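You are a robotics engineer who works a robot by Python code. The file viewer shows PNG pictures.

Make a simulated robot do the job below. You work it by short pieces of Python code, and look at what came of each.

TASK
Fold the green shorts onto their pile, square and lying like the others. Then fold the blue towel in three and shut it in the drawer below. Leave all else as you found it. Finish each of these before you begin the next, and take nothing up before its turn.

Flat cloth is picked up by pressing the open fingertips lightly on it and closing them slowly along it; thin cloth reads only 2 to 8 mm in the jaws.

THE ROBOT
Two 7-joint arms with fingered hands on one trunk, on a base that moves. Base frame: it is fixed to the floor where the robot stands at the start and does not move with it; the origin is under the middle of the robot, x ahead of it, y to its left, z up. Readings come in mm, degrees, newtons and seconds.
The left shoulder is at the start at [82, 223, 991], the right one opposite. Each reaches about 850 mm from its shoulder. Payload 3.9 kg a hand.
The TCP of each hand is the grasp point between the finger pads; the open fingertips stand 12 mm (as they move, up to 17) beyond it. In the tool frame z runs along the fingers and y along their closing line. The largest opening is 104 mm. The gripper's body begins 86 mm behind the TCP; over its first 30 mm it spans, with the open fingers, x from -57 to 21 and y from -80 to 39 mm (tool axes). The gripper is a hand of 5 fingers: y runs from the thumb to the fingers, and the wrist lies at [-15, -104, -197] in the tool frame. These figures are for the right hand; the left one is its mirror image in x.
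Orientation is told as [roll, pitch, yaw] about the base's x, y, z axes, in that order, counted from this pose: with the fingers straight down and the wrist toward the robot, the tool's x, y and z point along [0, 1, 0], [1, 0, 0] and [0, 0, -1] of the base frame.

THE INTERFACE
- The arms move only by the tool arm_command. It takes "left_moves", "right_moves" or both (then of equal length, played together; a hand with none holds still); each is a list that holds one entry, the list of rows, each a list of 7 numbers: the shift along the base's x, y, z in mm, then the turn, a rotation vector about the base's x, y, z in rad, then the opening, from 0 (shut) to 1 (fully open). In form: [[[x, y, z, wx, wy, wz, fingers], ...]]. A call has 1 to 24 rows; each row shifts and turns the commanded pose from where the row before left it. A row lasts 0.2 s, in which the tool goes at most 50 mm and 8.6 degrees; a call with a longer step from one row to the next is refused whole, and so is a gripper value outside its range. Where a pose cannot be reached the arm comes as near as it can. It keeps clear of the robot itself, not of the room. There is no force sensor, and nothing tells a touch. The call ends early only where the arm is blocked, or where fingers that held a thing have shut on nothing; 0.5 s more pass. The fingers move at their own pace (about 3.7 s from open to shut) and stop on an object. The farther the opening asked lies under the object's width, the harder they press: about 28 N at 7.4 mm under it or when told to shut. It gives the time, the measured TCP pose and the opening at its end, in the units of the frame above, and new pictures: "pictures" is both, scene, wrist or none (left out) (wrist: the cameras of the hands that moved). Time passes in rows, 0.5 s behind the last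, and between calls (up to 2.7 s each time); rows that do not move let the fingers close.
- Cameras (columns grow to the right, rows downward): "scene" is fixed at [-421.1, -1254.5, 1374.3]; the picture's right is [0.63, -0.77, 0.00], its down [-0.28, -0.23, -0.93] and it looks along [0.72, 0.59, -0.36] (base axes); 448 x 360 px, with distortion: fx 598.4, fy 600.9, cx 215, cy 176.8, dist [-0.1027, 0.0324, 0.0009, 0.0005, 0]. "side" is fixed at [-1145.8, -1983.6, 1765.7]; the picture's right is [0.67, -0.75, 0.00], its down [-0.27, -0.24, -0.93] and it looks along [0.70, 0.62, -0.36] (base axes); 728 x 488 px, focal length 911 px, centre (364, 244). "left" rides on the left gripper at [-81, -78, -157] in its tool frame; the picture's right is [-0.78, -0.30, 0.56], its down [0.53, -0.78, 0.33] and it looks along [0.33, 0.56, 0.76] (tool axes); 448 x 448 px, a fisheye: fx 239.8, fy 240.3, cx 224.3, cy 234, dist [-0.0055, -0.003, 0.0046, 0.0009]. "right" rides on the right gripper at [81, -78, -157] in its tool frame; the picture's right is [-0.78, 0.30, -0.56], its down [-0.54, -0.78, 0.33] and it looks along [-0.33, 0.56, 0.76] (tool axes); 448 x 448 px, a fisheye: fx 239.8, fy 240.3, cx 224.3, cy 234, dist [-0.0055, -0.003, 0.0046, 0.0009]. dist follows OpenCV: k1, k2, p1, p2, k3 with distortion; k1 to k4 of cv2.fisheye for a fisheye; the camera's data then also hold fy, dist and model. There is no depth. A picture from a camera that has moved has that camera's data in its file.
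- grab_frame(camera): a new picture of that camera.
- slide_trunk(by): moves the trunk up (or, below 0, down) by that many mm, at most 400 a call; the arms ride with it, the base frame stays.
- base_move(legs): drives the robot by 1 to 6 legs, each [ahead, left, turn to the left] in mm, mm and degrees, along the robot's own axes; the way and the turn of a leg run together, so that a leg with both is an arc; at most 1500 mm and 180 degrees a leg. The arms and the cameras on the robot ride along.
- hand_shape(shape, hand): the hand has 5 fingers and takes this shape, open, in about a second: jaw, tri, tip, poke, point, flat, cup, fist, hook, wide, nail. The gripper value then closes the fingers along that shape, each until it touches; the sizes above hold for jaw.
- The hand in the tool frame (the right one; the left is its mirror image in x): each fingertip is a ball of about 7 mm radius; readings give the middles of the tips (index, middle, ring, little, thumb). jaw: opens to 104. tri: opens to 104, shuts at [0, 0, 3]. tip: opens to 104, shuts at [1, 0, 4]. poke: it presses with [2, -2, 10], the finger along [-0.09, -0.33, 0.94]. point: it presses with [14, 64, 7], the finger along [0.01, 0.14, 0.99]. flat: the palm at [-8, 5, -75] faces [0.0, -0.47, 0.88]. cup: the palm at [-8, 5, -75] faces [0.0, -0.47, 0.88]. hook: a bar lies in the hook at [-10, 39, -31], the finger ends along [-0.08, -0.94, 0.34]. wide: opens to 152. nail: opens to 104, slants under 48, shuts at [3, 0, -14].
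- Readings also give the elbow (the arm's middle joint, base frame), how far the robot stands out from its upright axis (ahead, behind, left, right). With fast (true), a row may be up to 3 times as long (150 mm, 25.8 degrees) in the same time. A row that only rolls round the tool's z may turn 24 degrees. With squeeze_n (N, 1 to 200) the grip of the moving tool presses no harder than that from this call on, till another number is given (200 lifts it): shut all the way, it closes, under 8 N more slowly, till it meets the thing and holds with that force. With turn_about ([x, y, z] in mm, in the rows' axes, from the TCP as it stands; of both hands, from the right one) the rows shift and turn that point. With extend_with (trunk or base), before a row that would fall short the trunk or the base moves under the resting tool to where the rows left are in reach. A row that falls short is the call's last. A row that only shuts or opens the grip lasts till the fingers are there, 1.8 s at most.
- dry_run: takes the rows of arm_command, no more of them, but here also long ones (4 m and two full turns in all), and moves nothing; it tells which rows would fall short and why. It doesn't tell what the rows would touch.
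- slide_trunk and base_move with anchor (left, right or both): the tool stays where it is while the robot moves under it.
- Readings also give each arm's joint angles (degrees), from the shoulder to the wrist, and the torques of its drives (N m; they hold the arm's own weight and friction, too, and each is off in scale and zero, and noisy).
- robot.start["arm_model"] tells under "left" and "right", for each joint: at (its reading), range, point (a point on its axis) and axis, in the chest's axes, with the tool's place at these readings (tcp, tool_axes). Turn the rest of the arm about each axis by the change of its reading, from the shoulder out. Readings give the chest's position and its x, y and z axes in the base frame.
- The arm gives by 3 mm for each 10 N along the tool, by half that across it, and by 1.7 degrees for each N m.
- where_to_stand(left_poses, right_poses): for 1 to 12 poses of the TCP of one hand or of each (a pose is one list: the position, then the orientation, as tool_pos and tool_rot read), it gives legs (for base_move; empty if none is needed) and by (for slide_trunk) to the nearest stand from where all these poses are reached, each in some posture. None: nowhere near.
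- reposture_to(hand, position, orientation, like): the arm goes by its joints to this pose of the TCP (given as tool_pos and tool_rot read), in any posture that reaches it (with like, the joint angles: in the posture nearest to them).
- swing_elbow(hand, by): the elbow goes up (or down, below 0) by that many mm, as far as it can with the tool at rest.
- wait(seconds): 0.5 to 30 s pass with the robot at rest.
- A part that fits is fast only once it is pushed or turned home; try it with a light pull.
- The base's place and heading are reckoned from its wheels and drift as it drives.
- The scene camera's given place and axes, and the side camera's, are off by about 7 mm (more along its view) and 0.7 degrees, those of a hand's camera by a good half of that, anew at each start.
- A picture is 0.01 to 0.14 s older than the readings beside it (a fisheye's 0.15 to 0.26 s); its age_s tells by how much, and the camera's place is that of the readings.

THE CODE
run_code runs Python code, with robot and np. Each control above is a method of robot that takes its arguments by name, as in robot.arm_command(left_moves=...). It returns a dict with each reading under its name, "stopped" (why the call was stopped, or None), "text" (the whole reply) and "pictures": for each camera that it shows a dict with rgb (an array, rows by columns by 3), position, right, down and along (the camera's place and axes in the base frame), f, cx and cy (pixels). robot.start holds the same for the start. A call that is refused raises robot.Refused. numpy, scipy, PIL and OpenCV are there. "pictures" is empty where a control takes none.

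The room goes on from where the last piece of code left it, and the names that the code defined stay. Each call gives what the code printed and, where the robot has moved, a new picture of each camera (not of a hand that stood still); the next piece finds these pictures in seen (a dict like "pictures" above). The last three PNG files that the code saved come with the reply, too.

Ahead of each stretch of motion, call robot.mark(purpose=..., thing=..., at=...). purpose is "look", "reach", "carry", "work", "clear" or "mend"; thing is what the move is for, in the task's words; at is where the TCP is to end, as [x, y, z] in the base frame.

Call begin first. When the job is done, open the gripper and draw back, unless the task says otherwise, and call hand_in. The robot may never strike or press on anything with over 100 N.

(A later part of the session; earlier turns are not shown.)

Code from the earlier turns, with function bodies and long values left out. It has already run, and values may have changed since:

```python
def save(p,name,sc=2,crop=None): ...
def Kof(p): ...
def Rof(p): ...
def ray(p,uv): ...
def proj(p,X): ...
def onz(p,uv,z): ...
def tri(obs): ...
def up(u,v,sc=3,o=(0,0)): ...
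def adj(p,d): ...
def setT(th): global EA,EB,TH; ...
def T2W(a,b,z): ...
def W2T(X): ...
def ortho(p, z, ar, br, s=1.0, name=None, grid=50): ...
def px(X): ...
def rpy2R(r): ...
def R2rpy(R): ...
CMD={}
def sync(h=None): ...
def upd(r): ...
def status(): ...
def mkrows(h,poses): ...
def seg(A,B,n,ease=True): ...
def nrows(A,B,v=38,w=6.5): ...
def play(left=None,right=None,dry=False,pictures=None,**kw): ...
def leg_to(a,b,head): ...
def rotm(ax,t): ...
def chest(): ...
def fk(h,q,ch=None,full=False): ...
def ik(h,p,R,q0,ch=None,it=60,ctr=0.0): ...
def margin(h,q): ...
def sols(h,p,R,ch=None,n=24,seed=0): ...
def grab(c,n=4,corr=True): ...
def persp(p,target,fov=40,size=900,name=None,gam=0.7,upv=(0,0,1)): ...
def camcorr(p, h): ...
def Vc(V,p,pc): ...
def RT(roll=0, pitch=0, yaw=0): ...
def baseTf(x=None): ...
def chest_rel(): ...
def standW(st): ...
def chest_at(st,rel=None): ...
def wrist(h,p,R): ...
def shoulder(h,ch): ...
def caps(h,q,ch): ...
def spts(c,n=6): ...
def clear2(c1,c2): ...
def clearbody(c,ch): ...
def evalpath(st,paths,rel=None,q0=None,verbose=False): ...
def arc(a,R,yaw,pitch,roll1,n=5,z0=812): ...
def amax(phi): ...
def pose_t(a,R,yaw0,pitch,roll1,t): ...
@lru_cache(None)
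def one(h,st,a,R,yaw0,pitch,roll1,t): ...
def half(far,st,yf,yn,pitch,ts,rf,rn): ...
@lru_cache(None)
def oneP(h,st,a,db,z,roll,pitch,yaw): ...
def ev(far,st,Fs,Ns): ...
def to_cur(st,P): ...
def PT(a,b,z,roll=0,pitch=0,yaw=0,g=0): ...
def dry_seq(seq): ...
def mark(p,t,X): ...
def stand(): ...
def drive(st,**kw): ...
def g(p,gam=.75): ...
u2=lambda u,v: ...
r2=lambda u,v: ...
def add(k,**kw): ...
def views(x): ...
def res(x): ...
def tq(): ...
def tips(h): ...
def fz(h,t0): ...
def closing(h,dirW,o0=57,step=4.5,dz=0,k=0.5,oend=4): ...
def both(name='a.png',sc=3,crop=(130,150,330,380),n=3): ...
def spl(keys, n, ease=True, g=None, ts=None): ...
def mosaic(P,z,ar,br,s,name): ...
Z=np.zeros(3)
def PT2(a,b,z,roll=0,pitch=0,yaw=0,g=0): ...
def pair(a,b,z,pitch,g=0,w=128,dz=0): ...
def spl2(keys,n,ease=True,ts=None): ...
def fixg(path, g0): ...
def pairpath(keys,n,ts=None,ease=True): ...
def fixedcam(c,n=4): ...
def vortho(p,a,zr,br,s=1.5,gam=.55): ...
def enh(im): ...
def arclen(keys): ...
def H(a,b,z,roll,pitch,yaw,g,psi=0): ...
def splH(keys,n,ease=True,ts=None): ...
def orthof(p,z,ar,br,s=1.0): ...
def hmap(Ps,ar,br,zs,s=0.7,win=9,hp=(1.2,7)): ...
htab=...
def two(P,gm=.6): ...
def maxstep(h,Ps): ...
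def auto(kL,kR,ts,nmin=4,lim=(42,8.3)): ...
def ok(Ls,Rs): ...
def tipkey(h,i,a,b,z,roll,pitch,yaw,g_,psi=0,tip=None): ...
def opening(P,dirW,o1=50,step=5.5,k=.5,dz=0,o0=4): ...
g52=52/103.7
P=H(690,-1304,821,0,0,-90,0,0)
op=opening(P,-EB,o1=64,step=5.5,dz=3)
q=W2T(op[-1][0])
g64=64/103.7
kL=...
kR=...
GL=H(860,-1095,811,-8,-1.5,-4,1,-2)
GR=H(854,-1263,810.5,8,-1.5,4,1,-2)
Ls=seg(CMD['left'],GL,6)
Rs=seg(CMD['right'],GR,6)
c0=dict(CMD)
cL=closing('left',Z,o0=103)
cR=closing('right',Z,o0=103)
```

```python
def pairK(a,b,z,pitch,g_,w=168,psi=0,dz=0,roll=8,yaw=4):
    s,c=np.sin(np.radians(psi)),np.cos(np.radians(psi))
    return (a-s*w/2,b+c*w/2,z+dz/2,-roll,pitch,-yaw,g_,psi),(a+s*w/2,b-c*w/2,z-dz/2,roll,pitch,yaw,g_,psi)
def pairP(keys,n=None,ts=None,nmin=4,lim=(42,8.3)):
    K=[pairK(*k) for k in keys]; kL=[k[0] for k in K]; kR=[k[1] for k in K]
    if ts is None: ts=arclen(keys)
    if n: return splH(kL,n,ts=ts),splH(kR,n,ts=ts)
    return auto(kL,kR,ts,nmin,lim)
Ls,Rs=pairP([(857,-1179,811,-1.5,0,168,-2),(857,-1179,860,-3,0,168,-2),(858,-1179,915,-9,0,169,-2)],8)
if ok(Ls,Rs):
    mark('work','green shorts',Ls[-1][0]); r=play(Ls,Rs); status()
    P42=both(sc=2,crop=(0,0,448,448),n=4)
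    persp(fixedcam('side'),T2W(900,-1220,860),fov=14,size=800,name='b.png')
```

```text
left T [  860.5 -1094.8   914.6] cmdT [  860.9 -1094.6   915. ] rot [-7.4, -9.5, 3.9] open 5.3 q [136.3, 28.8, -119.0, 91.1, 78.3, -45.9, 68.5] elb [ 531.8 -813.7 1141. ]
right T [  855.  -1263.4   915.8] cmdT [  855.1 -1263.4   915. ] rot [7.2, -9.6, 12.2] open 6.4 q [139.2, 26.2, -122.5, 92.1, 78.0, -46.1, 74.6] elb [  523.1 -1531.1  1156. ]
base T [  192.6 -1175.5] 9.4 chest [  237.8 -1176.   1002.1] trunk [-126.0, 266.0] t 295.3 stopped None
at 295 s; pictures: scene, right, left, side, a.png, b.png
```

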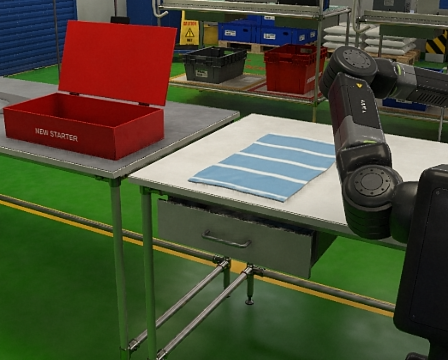

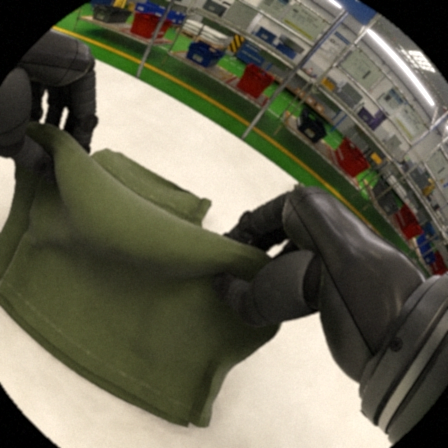

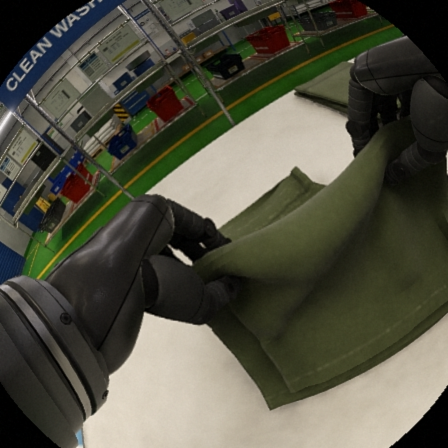

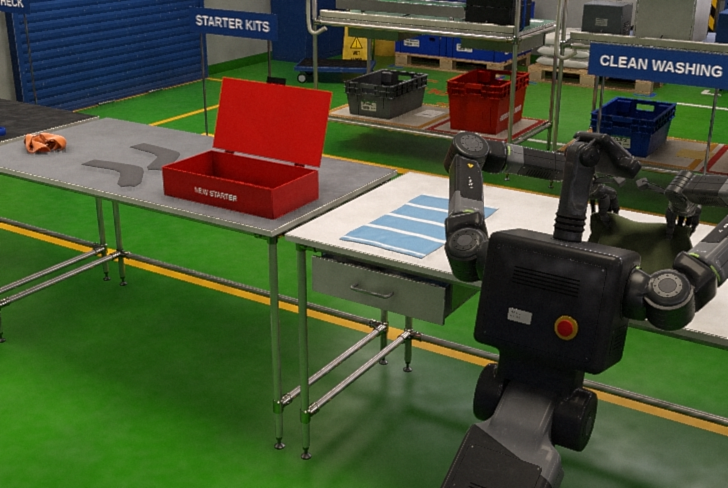

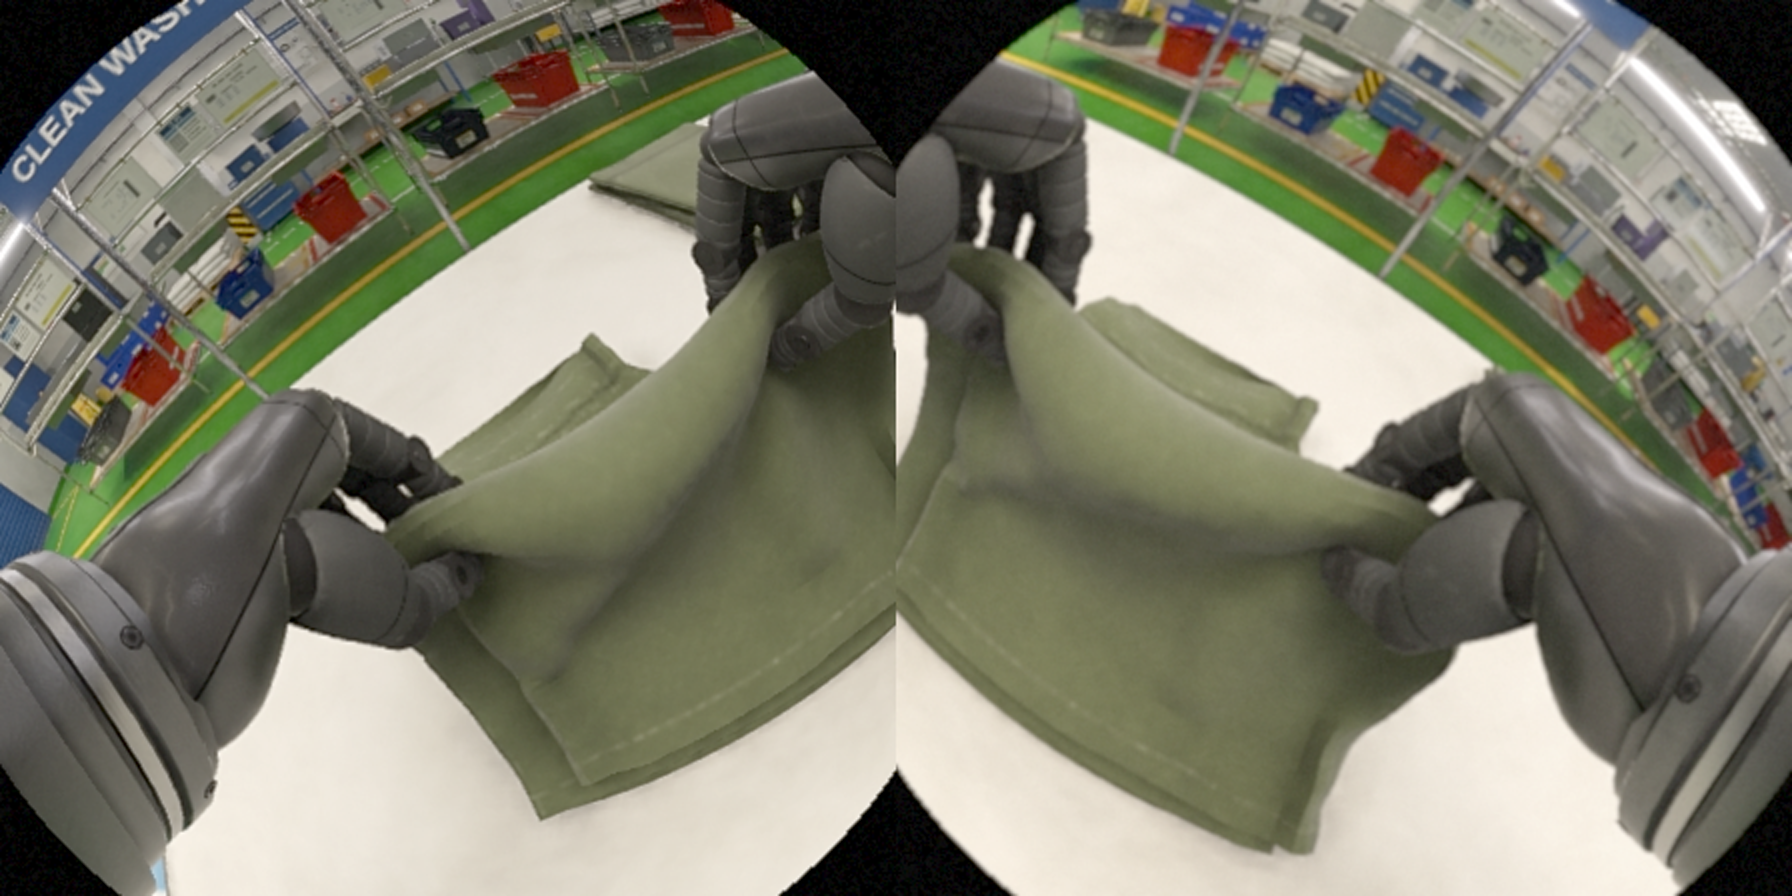

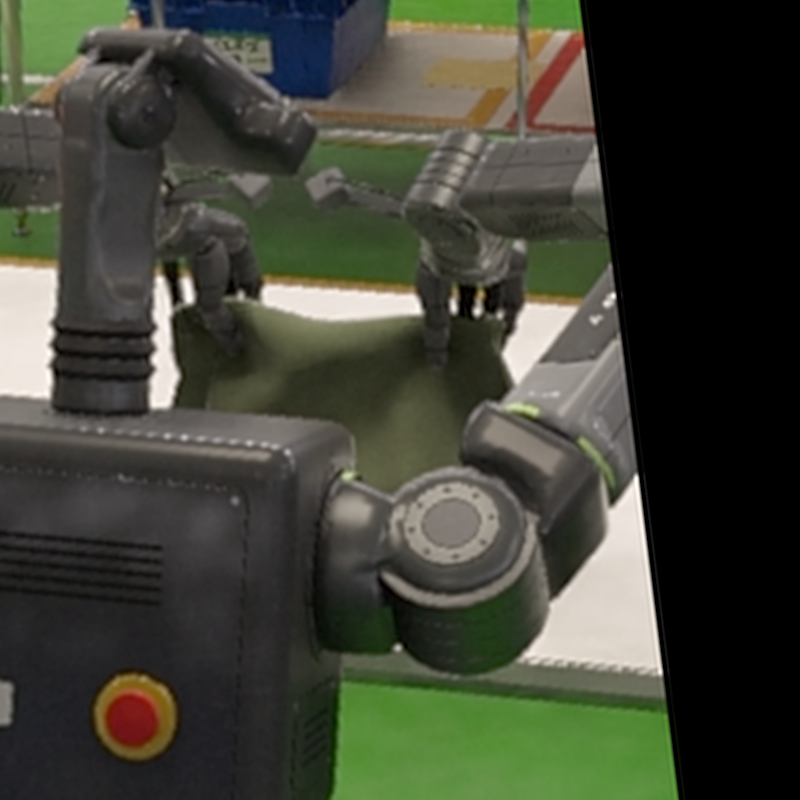

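```python
Ls,Rs=pairP([(858,-1179,915,-9,0,169,-2),(862,-1179,1010,-22,0,174,-1),(880,-1179,1125,-42,0,175,0)],nmin=11)
print(len(Ls),ok(Ls,Rs))
ST=(410,-1550,0)
def pp(k): a,b=pairK(*k); return H(*a),H(*b)
seq=[(stand(),)+pp((880,-1179,1125,-42,0,175,0))]+[(ST,)+pp((a,-1550,z,p,0,175,0)) for a,z,p in [(1180,1120,-48),(1270,1100,-52),(1285,1075,-52),(1250,1030,-50),(1200,980,-50),(1150,930,-50),(1100,885,-50),(1050,850,-50),(970,855,-48)]]
dry_seq(seq);
```

```text
11 True
every row is in reach
at 295 s; pictures: scene, side
```

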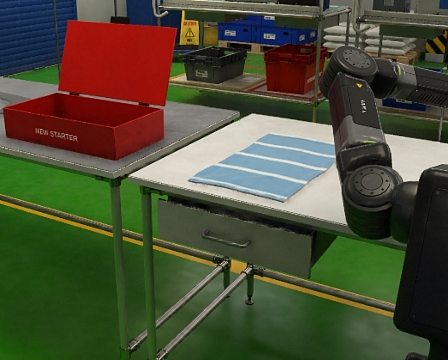

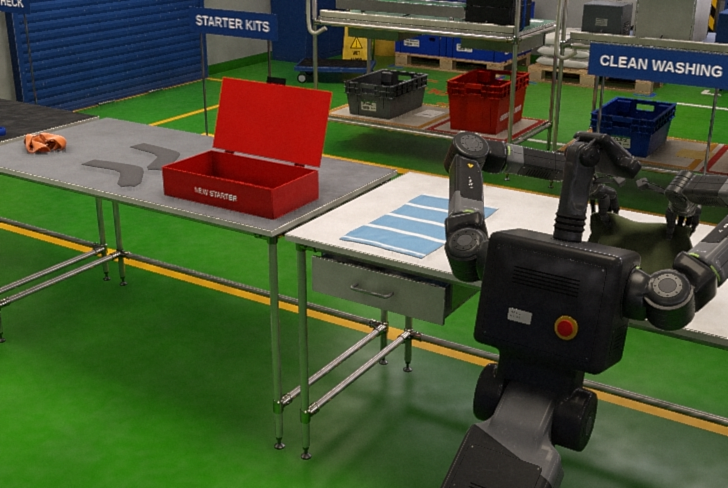

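```python
mark('work','green shorts',Ls[-1][0]); r=play(Ls,Rs); status()
P43=both(sc=2,crop=(0,0,448,448),n=3,name='b.png')
if not r['stopped']:
    mark('carry','green shorts',T2W(1092,-1550,1125)); r=drive((405,-1550,0)); status()
    P44=both(sc=2,crop=(0,0,448,448),n=4)
```

```text
left T [  879.6 -1092.5  1124.9] cmdT [  880.  -1091.5  1125. ] rot [-4.3, -42.3, 4.6] open 5.3 q [150.0, 30.8, -115.2, 94.8, 51.3, -47.1, 84.8] elb [ 486.  -802.6 1194. ]
right T [  880.4 -1266.6  1125.1] cmdT [  880.  -1266.5  1125. ] rot [4.4, -42.4, 15.2] open 1.2 q [148.9, 30.6, -114.0, 94.0, 51.2, -46.6, 83.8] elb [  482.8 -1552.4  1191. ]
base T [  192.6 -1175.5] 9.4 chest [  237.5 -1176.1  1001.8] trunk [-126.0, 266.0] t 298.0 stopped None
left T [ 1087.5 -1450.6  1124. ] cmdT [ 1087.5 -1450.6  1124. ] rot [-4.3, -42.2, 5.0] open 5.3 q [149.9, 30.9, -115.2, 94.8, 51.3, -47.1, 84.8] elb [  691.4 -1163.7  1194. ]
right T [ 1089.1 -1624.8  1124.4] cmdT [ 1089.1 -1624.8  1124.4] rot [4.5, -42.3, 15.6] open 1.2 q [148.9, 30.6, -114.0, 94.1, 51.2, -46.6, 83.9] elb [  693.3 -1913.5  1191. ]
base T [  398.6 -1539.2] 9.7 chest [  445.6 -1539.   1001.8] trunk [-125.0, 266.0] t 303.9 stopped None
at 307 s; pictures: scene, right, left, side, b.png, a.png
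```

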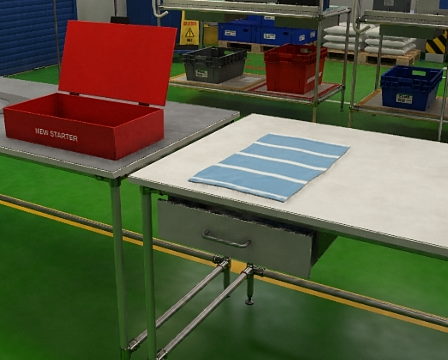

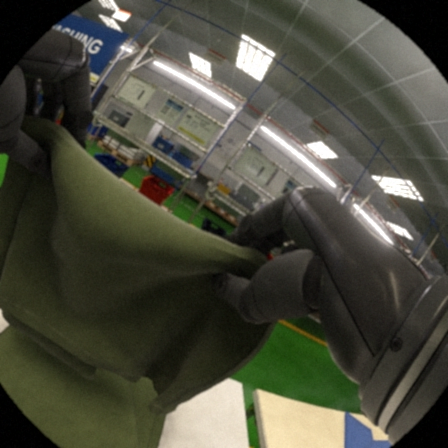

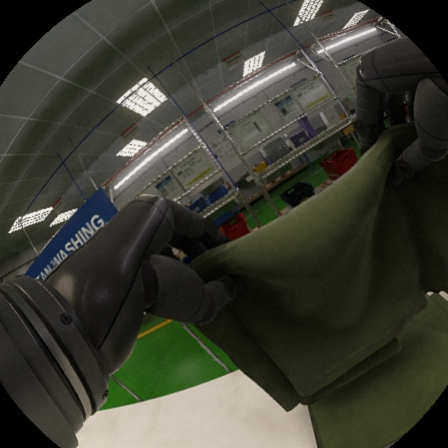

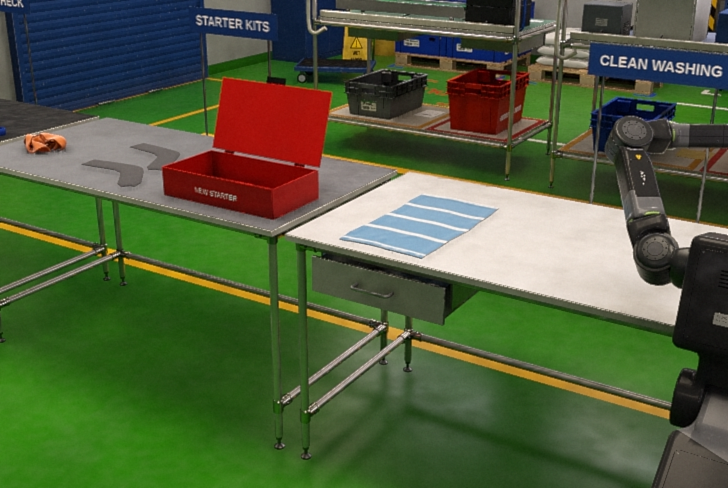

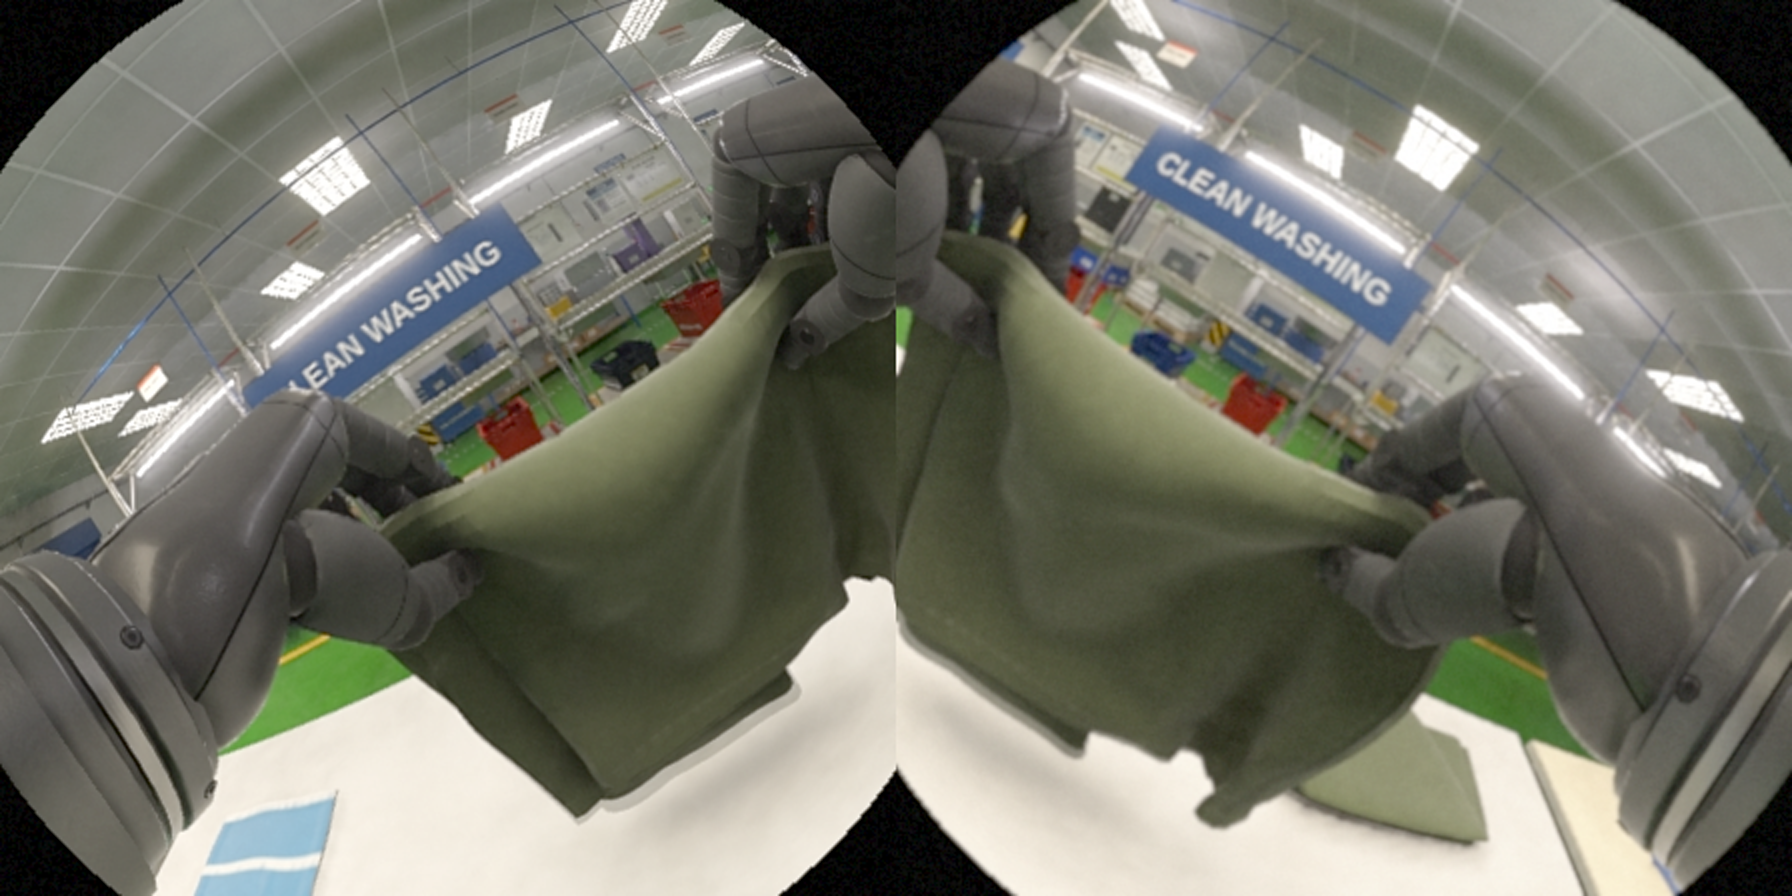

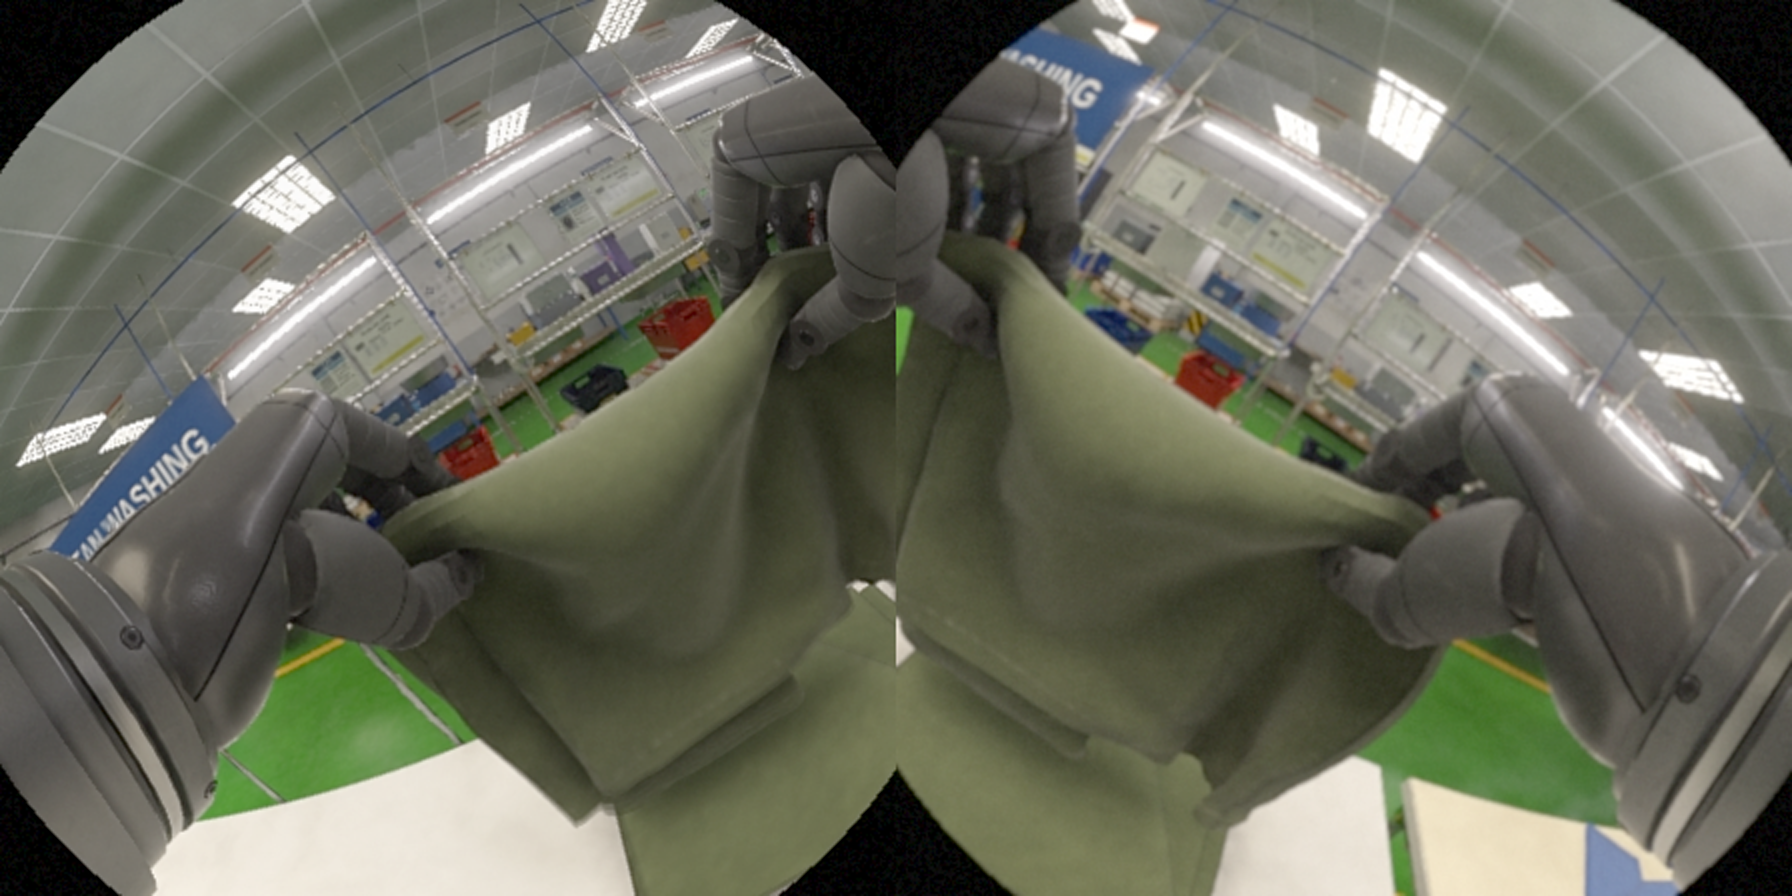

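```python
P45=both(sc=2,crop=(0,0,448,448),n=4)
VL=persp(P45['left'],T2W(1100,-1550,960),fov=80,size=1000,gam=.5,name='b.png')
VR=persp(P45['right'],T2W(1100,-1550,960),fov=80,size=1000,gam=.5,name='c.png')
print(W2T(P45['left']['position']),W2T(P45['right']['position']))
```

```text
[  912.5 -1505.8  1194.3] [  919.9 -1572.1  1189.6]
at 307 s; pictures: a.png, b.png, c.png
```

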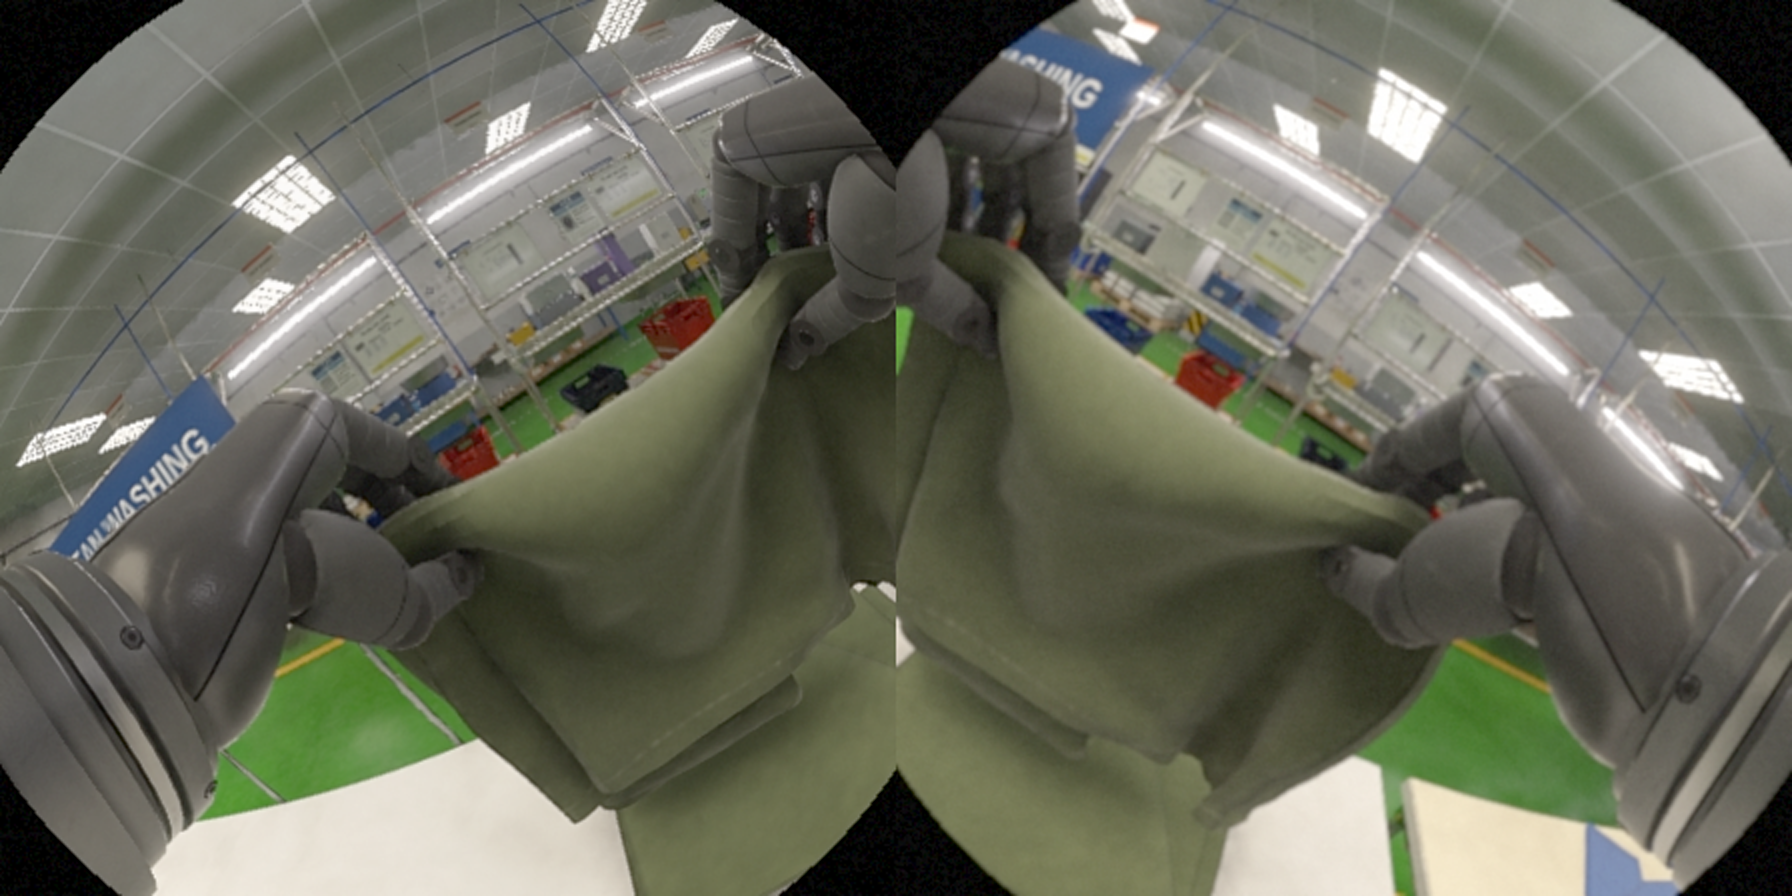

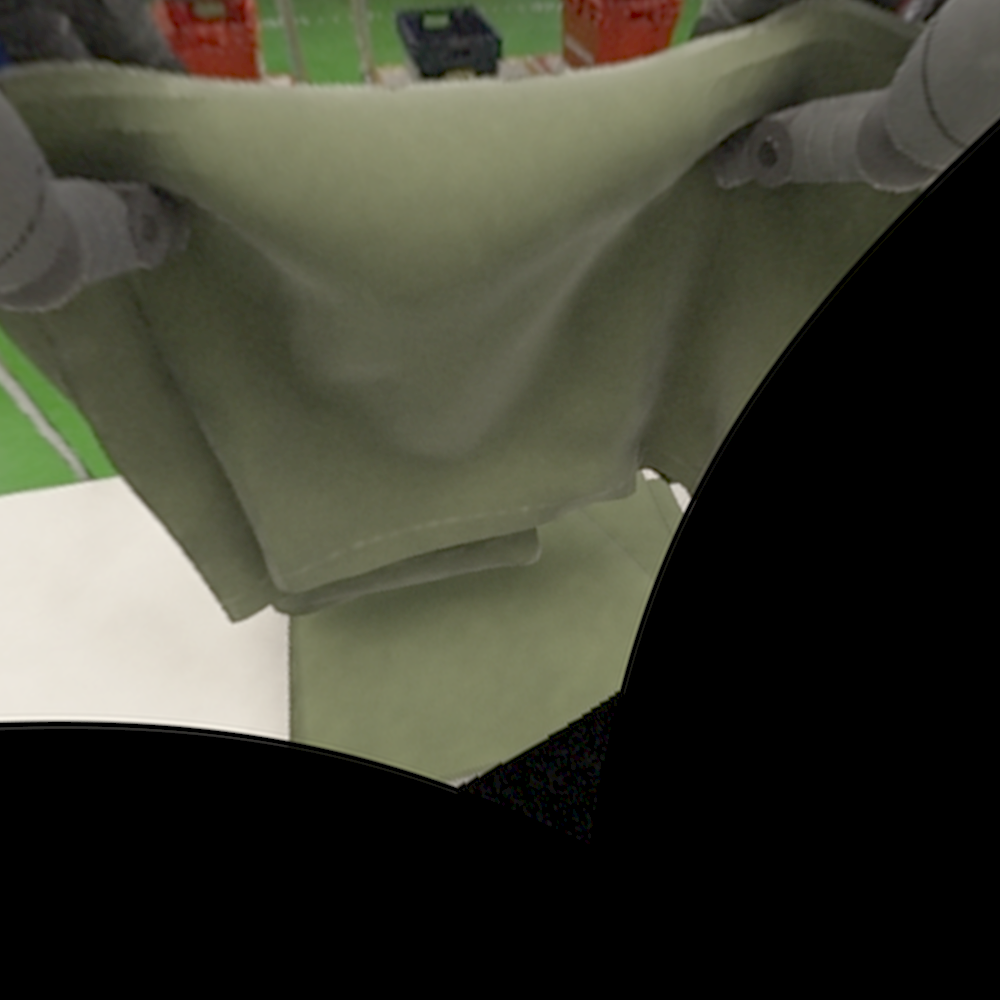

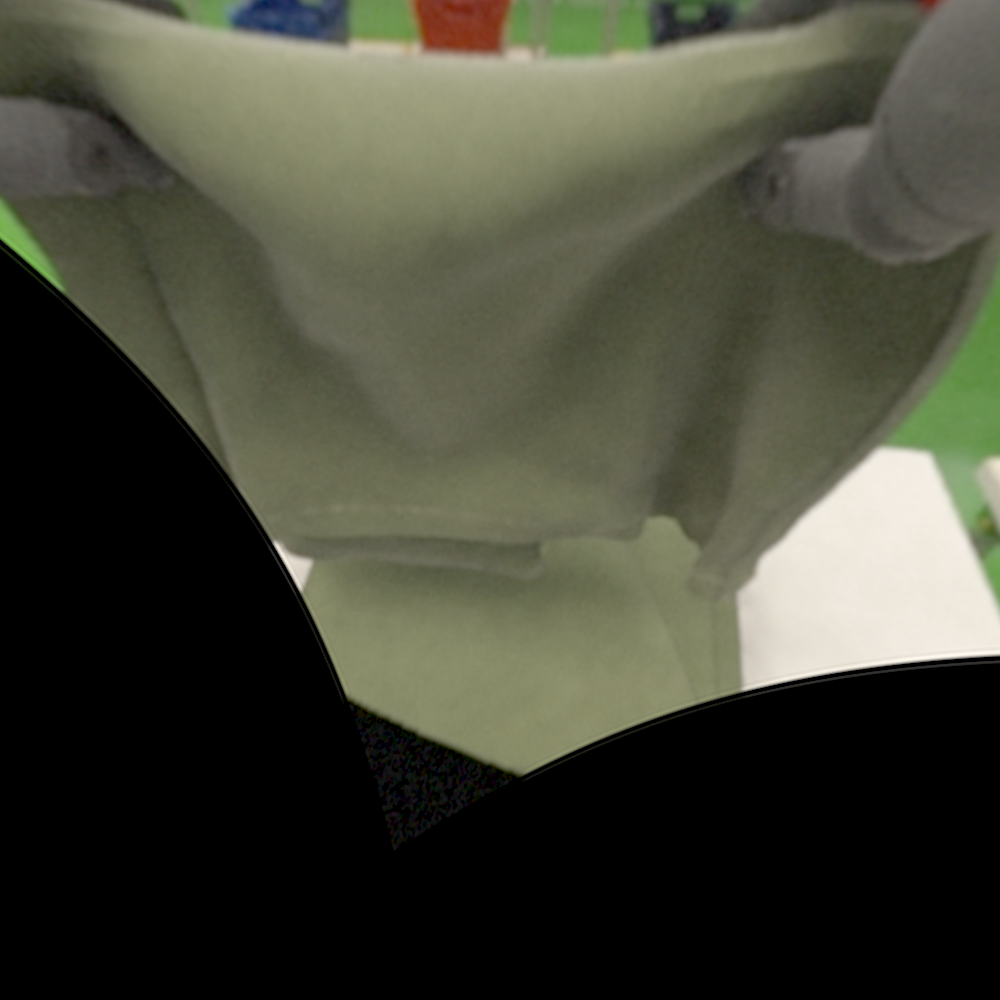

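```python
for nm,l,r_ in [('waist R',(540,560),(541,577)),('hem bend',(635,492),(643,535)),('upper inner',(283,592),(275,540)),('flute back',(645,467),(662,517)),('waist L',(290,612),(300,560))]:
    X,e=tri([(VL,l),(VR,r_)]); print(nm,W2T(X),e)
for nm,V,uv in [('lower inner',VL,(232,622)),('outer corner',VR,(700,595)),('outer corner2',VR,(752,580))]:
    for z in (945,955,965): print(nm,z,W2T(onz(V,uv,z)))
mosaic(P45,828,(960,1350),(-1760,-1360),1.8,'c.png')
```

```text
waist R [ 1096.4 -1573.7   900.2] [array([0.6, 2. ]), array([ 0. , -2.2])]
hem bend [ 1089.6 -1619.6   958.2] [array([0.4, 1.4]), array([ 0. , -1.6])]
upper inner [ 1077.1 -1438.9   944.2] [array([2. , 6.1]), array([-0.1, -6.1])]
flute back [ 1097.6 -1627.3   965.3] [array([1.1, 3.7]), array([-0.1, -4.2])]
waist L [ 1103.3 -1426.2   882.9] [array([1.8, 5.4]), array([-0.1, -5.4])]
lower inner 945 [[ 1069.2 -1415.1   945. ]]
lower inner 955 [[ 1062.9 -1418.7   955. ]]
lower inner 965 [[ 1056.6 -1422.4   965. ]]
outer corner 945 [[ 1067.2 -1647.7   945. ]]
outer corner 955 [[ 1061.2 -1644.6   955. ]]
outer corner 965 [[ 1055.2 -1641.5   965. ]]
outer corner2 945 [[ 1078.4 -1672.8   945. ]]
outer corner2 955 [[ 1071.9 -1668.6   955. ]]
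outer corner2 965 [[ 1065.4 -1664.5   965. ]]
at 307 s; pictures: c.png
```

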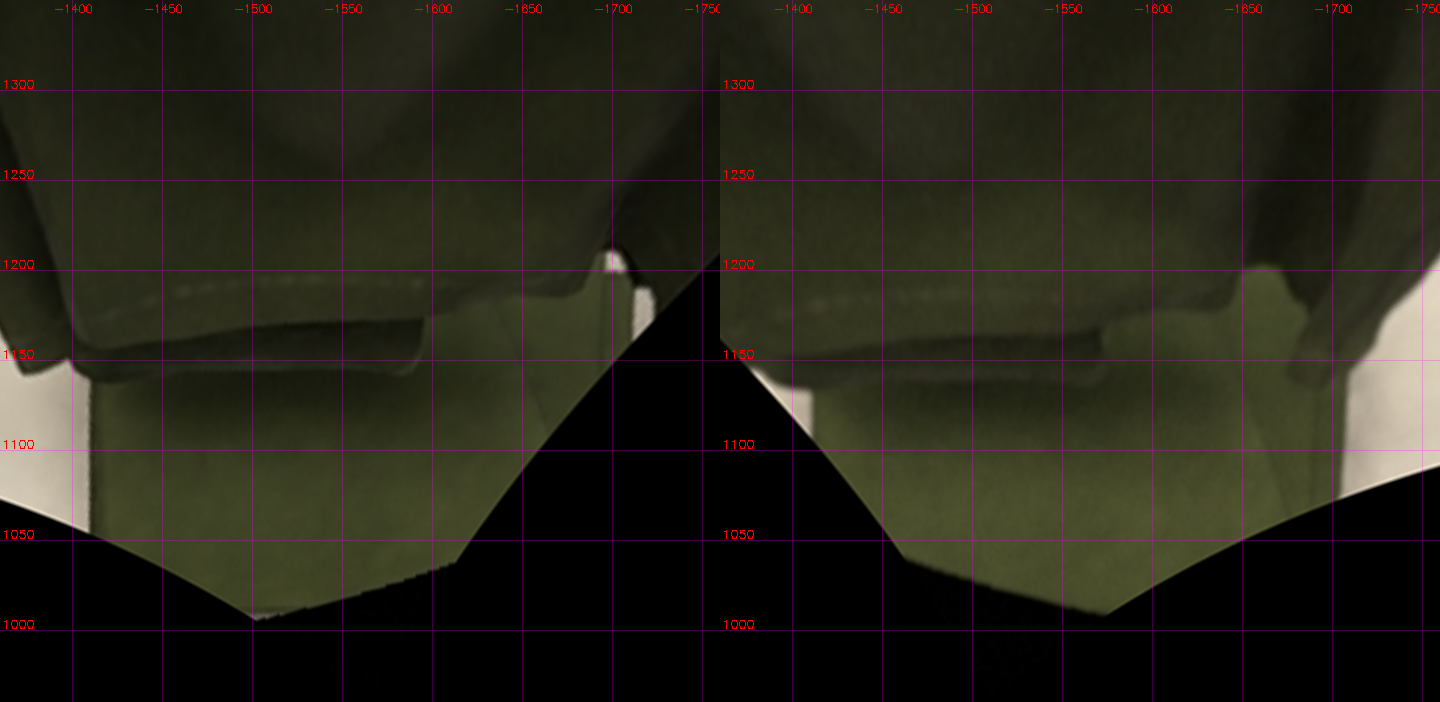

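```python
def pk(a,b,z,pitch,g_,w=175,psi=0,yl=4,yr=4,rl=8,rr=8,dz=0):
    s,c=np.sin(np.radians(psi)),np.cos(np.radians(psi))
    return (a-s*w/2,b+c*w/2,z+dz/2,-rl,pitch,-yl,g_,psi),(a+s*w/2,b-c*w/2,z-dz/2,rr,pitch,yr,g_,psi)
def pairQ(keys,n=None,ts=None,nmin=4,lim=(42,8.3)):
    K=[pk(*k) for k in keys]; kL=[k[0] for k in K]; kR=[k[1] for k in K]
    if ts is None: ts=arclen([k[:3] for k in keys])
    if n: return splH(kL,n,ts=ts),splH(kR,n,ts=ts)
    return auto(kL,kR,ts,nmin,lim)
k0=(1088.3,-1537.7,1124.2,-42,0,174.2,0.4,4,4,8,8)
for aa,zz,pt in [(1290,1090,-55),(1300,1080,-58),(1310,1075,-60)]:
    Ls,Rs=pairQ([k0,(1200,-1546,1115,-50,0,176,0.2,8,12,6,5),(aa,-1550,zz,pt,0,177,0,11,18,5,3)],n=12)
    print(aa,ok(Ls,Rs))
for h,P in (('left',Ls[-1]),('right',Rs[-1])):
    p,R,_=P; sx=1 if h=='right' else -1
    print(h,'cam',W2T(p+R@np.array([81*sx,-78,-157.])),'wrist',W2T(p+R@np.array([-15*sx,-104,-197.])))
```

```text
1290 True
1300 True
1310 True
left cam [ 1123.7 -1512.2  1076.3] wrist [ 1093.  -1409.9  1085.7]
right cam [ 1122.2 -1593.9  1068.9] wrist [ 1094.6 -1695.2  1090.5]
at 307 s; pictures: scene, side
```

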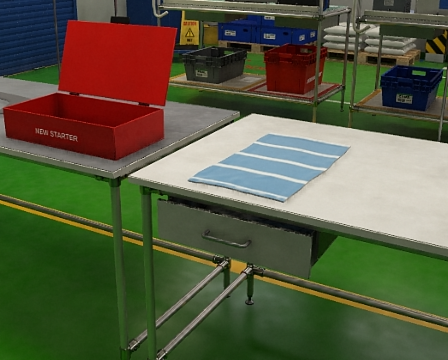

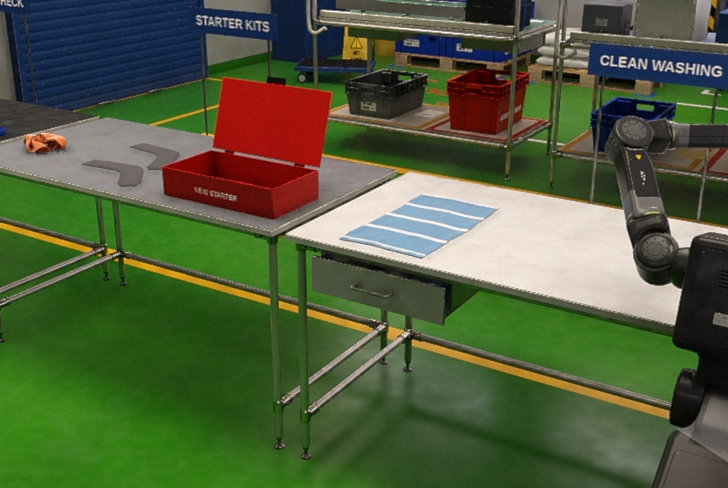

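```python
k1=(1298,-1550,1084,-55,0,177,0,11,18,5,3)
Ls,Rs=pairQ([k0,(1200,-1546,1115,-49,0,176,0.2,8,12,6,5),k1],n=13)
mark('carry','green shorts',Ls[-1][0]); r=play(Ls,Rs); status()
P46=both(sc=2,crop=(0,0,448,448),n=2)
VL=persp(P46['left'],T2W(1310,-1550,940),fov=80,size=1000,gam=.5,name='b.png')
VR=persp(P46['right'],T2W(1310,-1550,940),fov=80,size=1000,gam=.5,name='c.png')
```

```text
left T [ 1298.8 -1461.8  1084.9] cmdT [ 1298.  -1461.5  1084. ] rot [10.4, -54.5, -8.9] open 5.3 q [122.9, 5.2, -115.7, 32.0, 35.5, -13.2, 77.5] elb [  795.5 -1305.   1089. ]
right T [ 1299.4 -1637.2  1085.1] cmdT [ 1298.  -1638.5  1084. ] rot [-21.1, -52.0, 40.0] open 1.2 q [125.1, 5.9, -124.5, 30.9, 50.4, -6.3, 64.1] elb [  791.  -1779.4  1098. ]
base T [  398.6 -1539.3] 9.7 chest [  447.  -1538.8  1001.7] trunk [-125.0, 266.0] t 310.0 stopped None
at 312 s; pictures: scene, right, left, side, a.png, b.png, c.png
```

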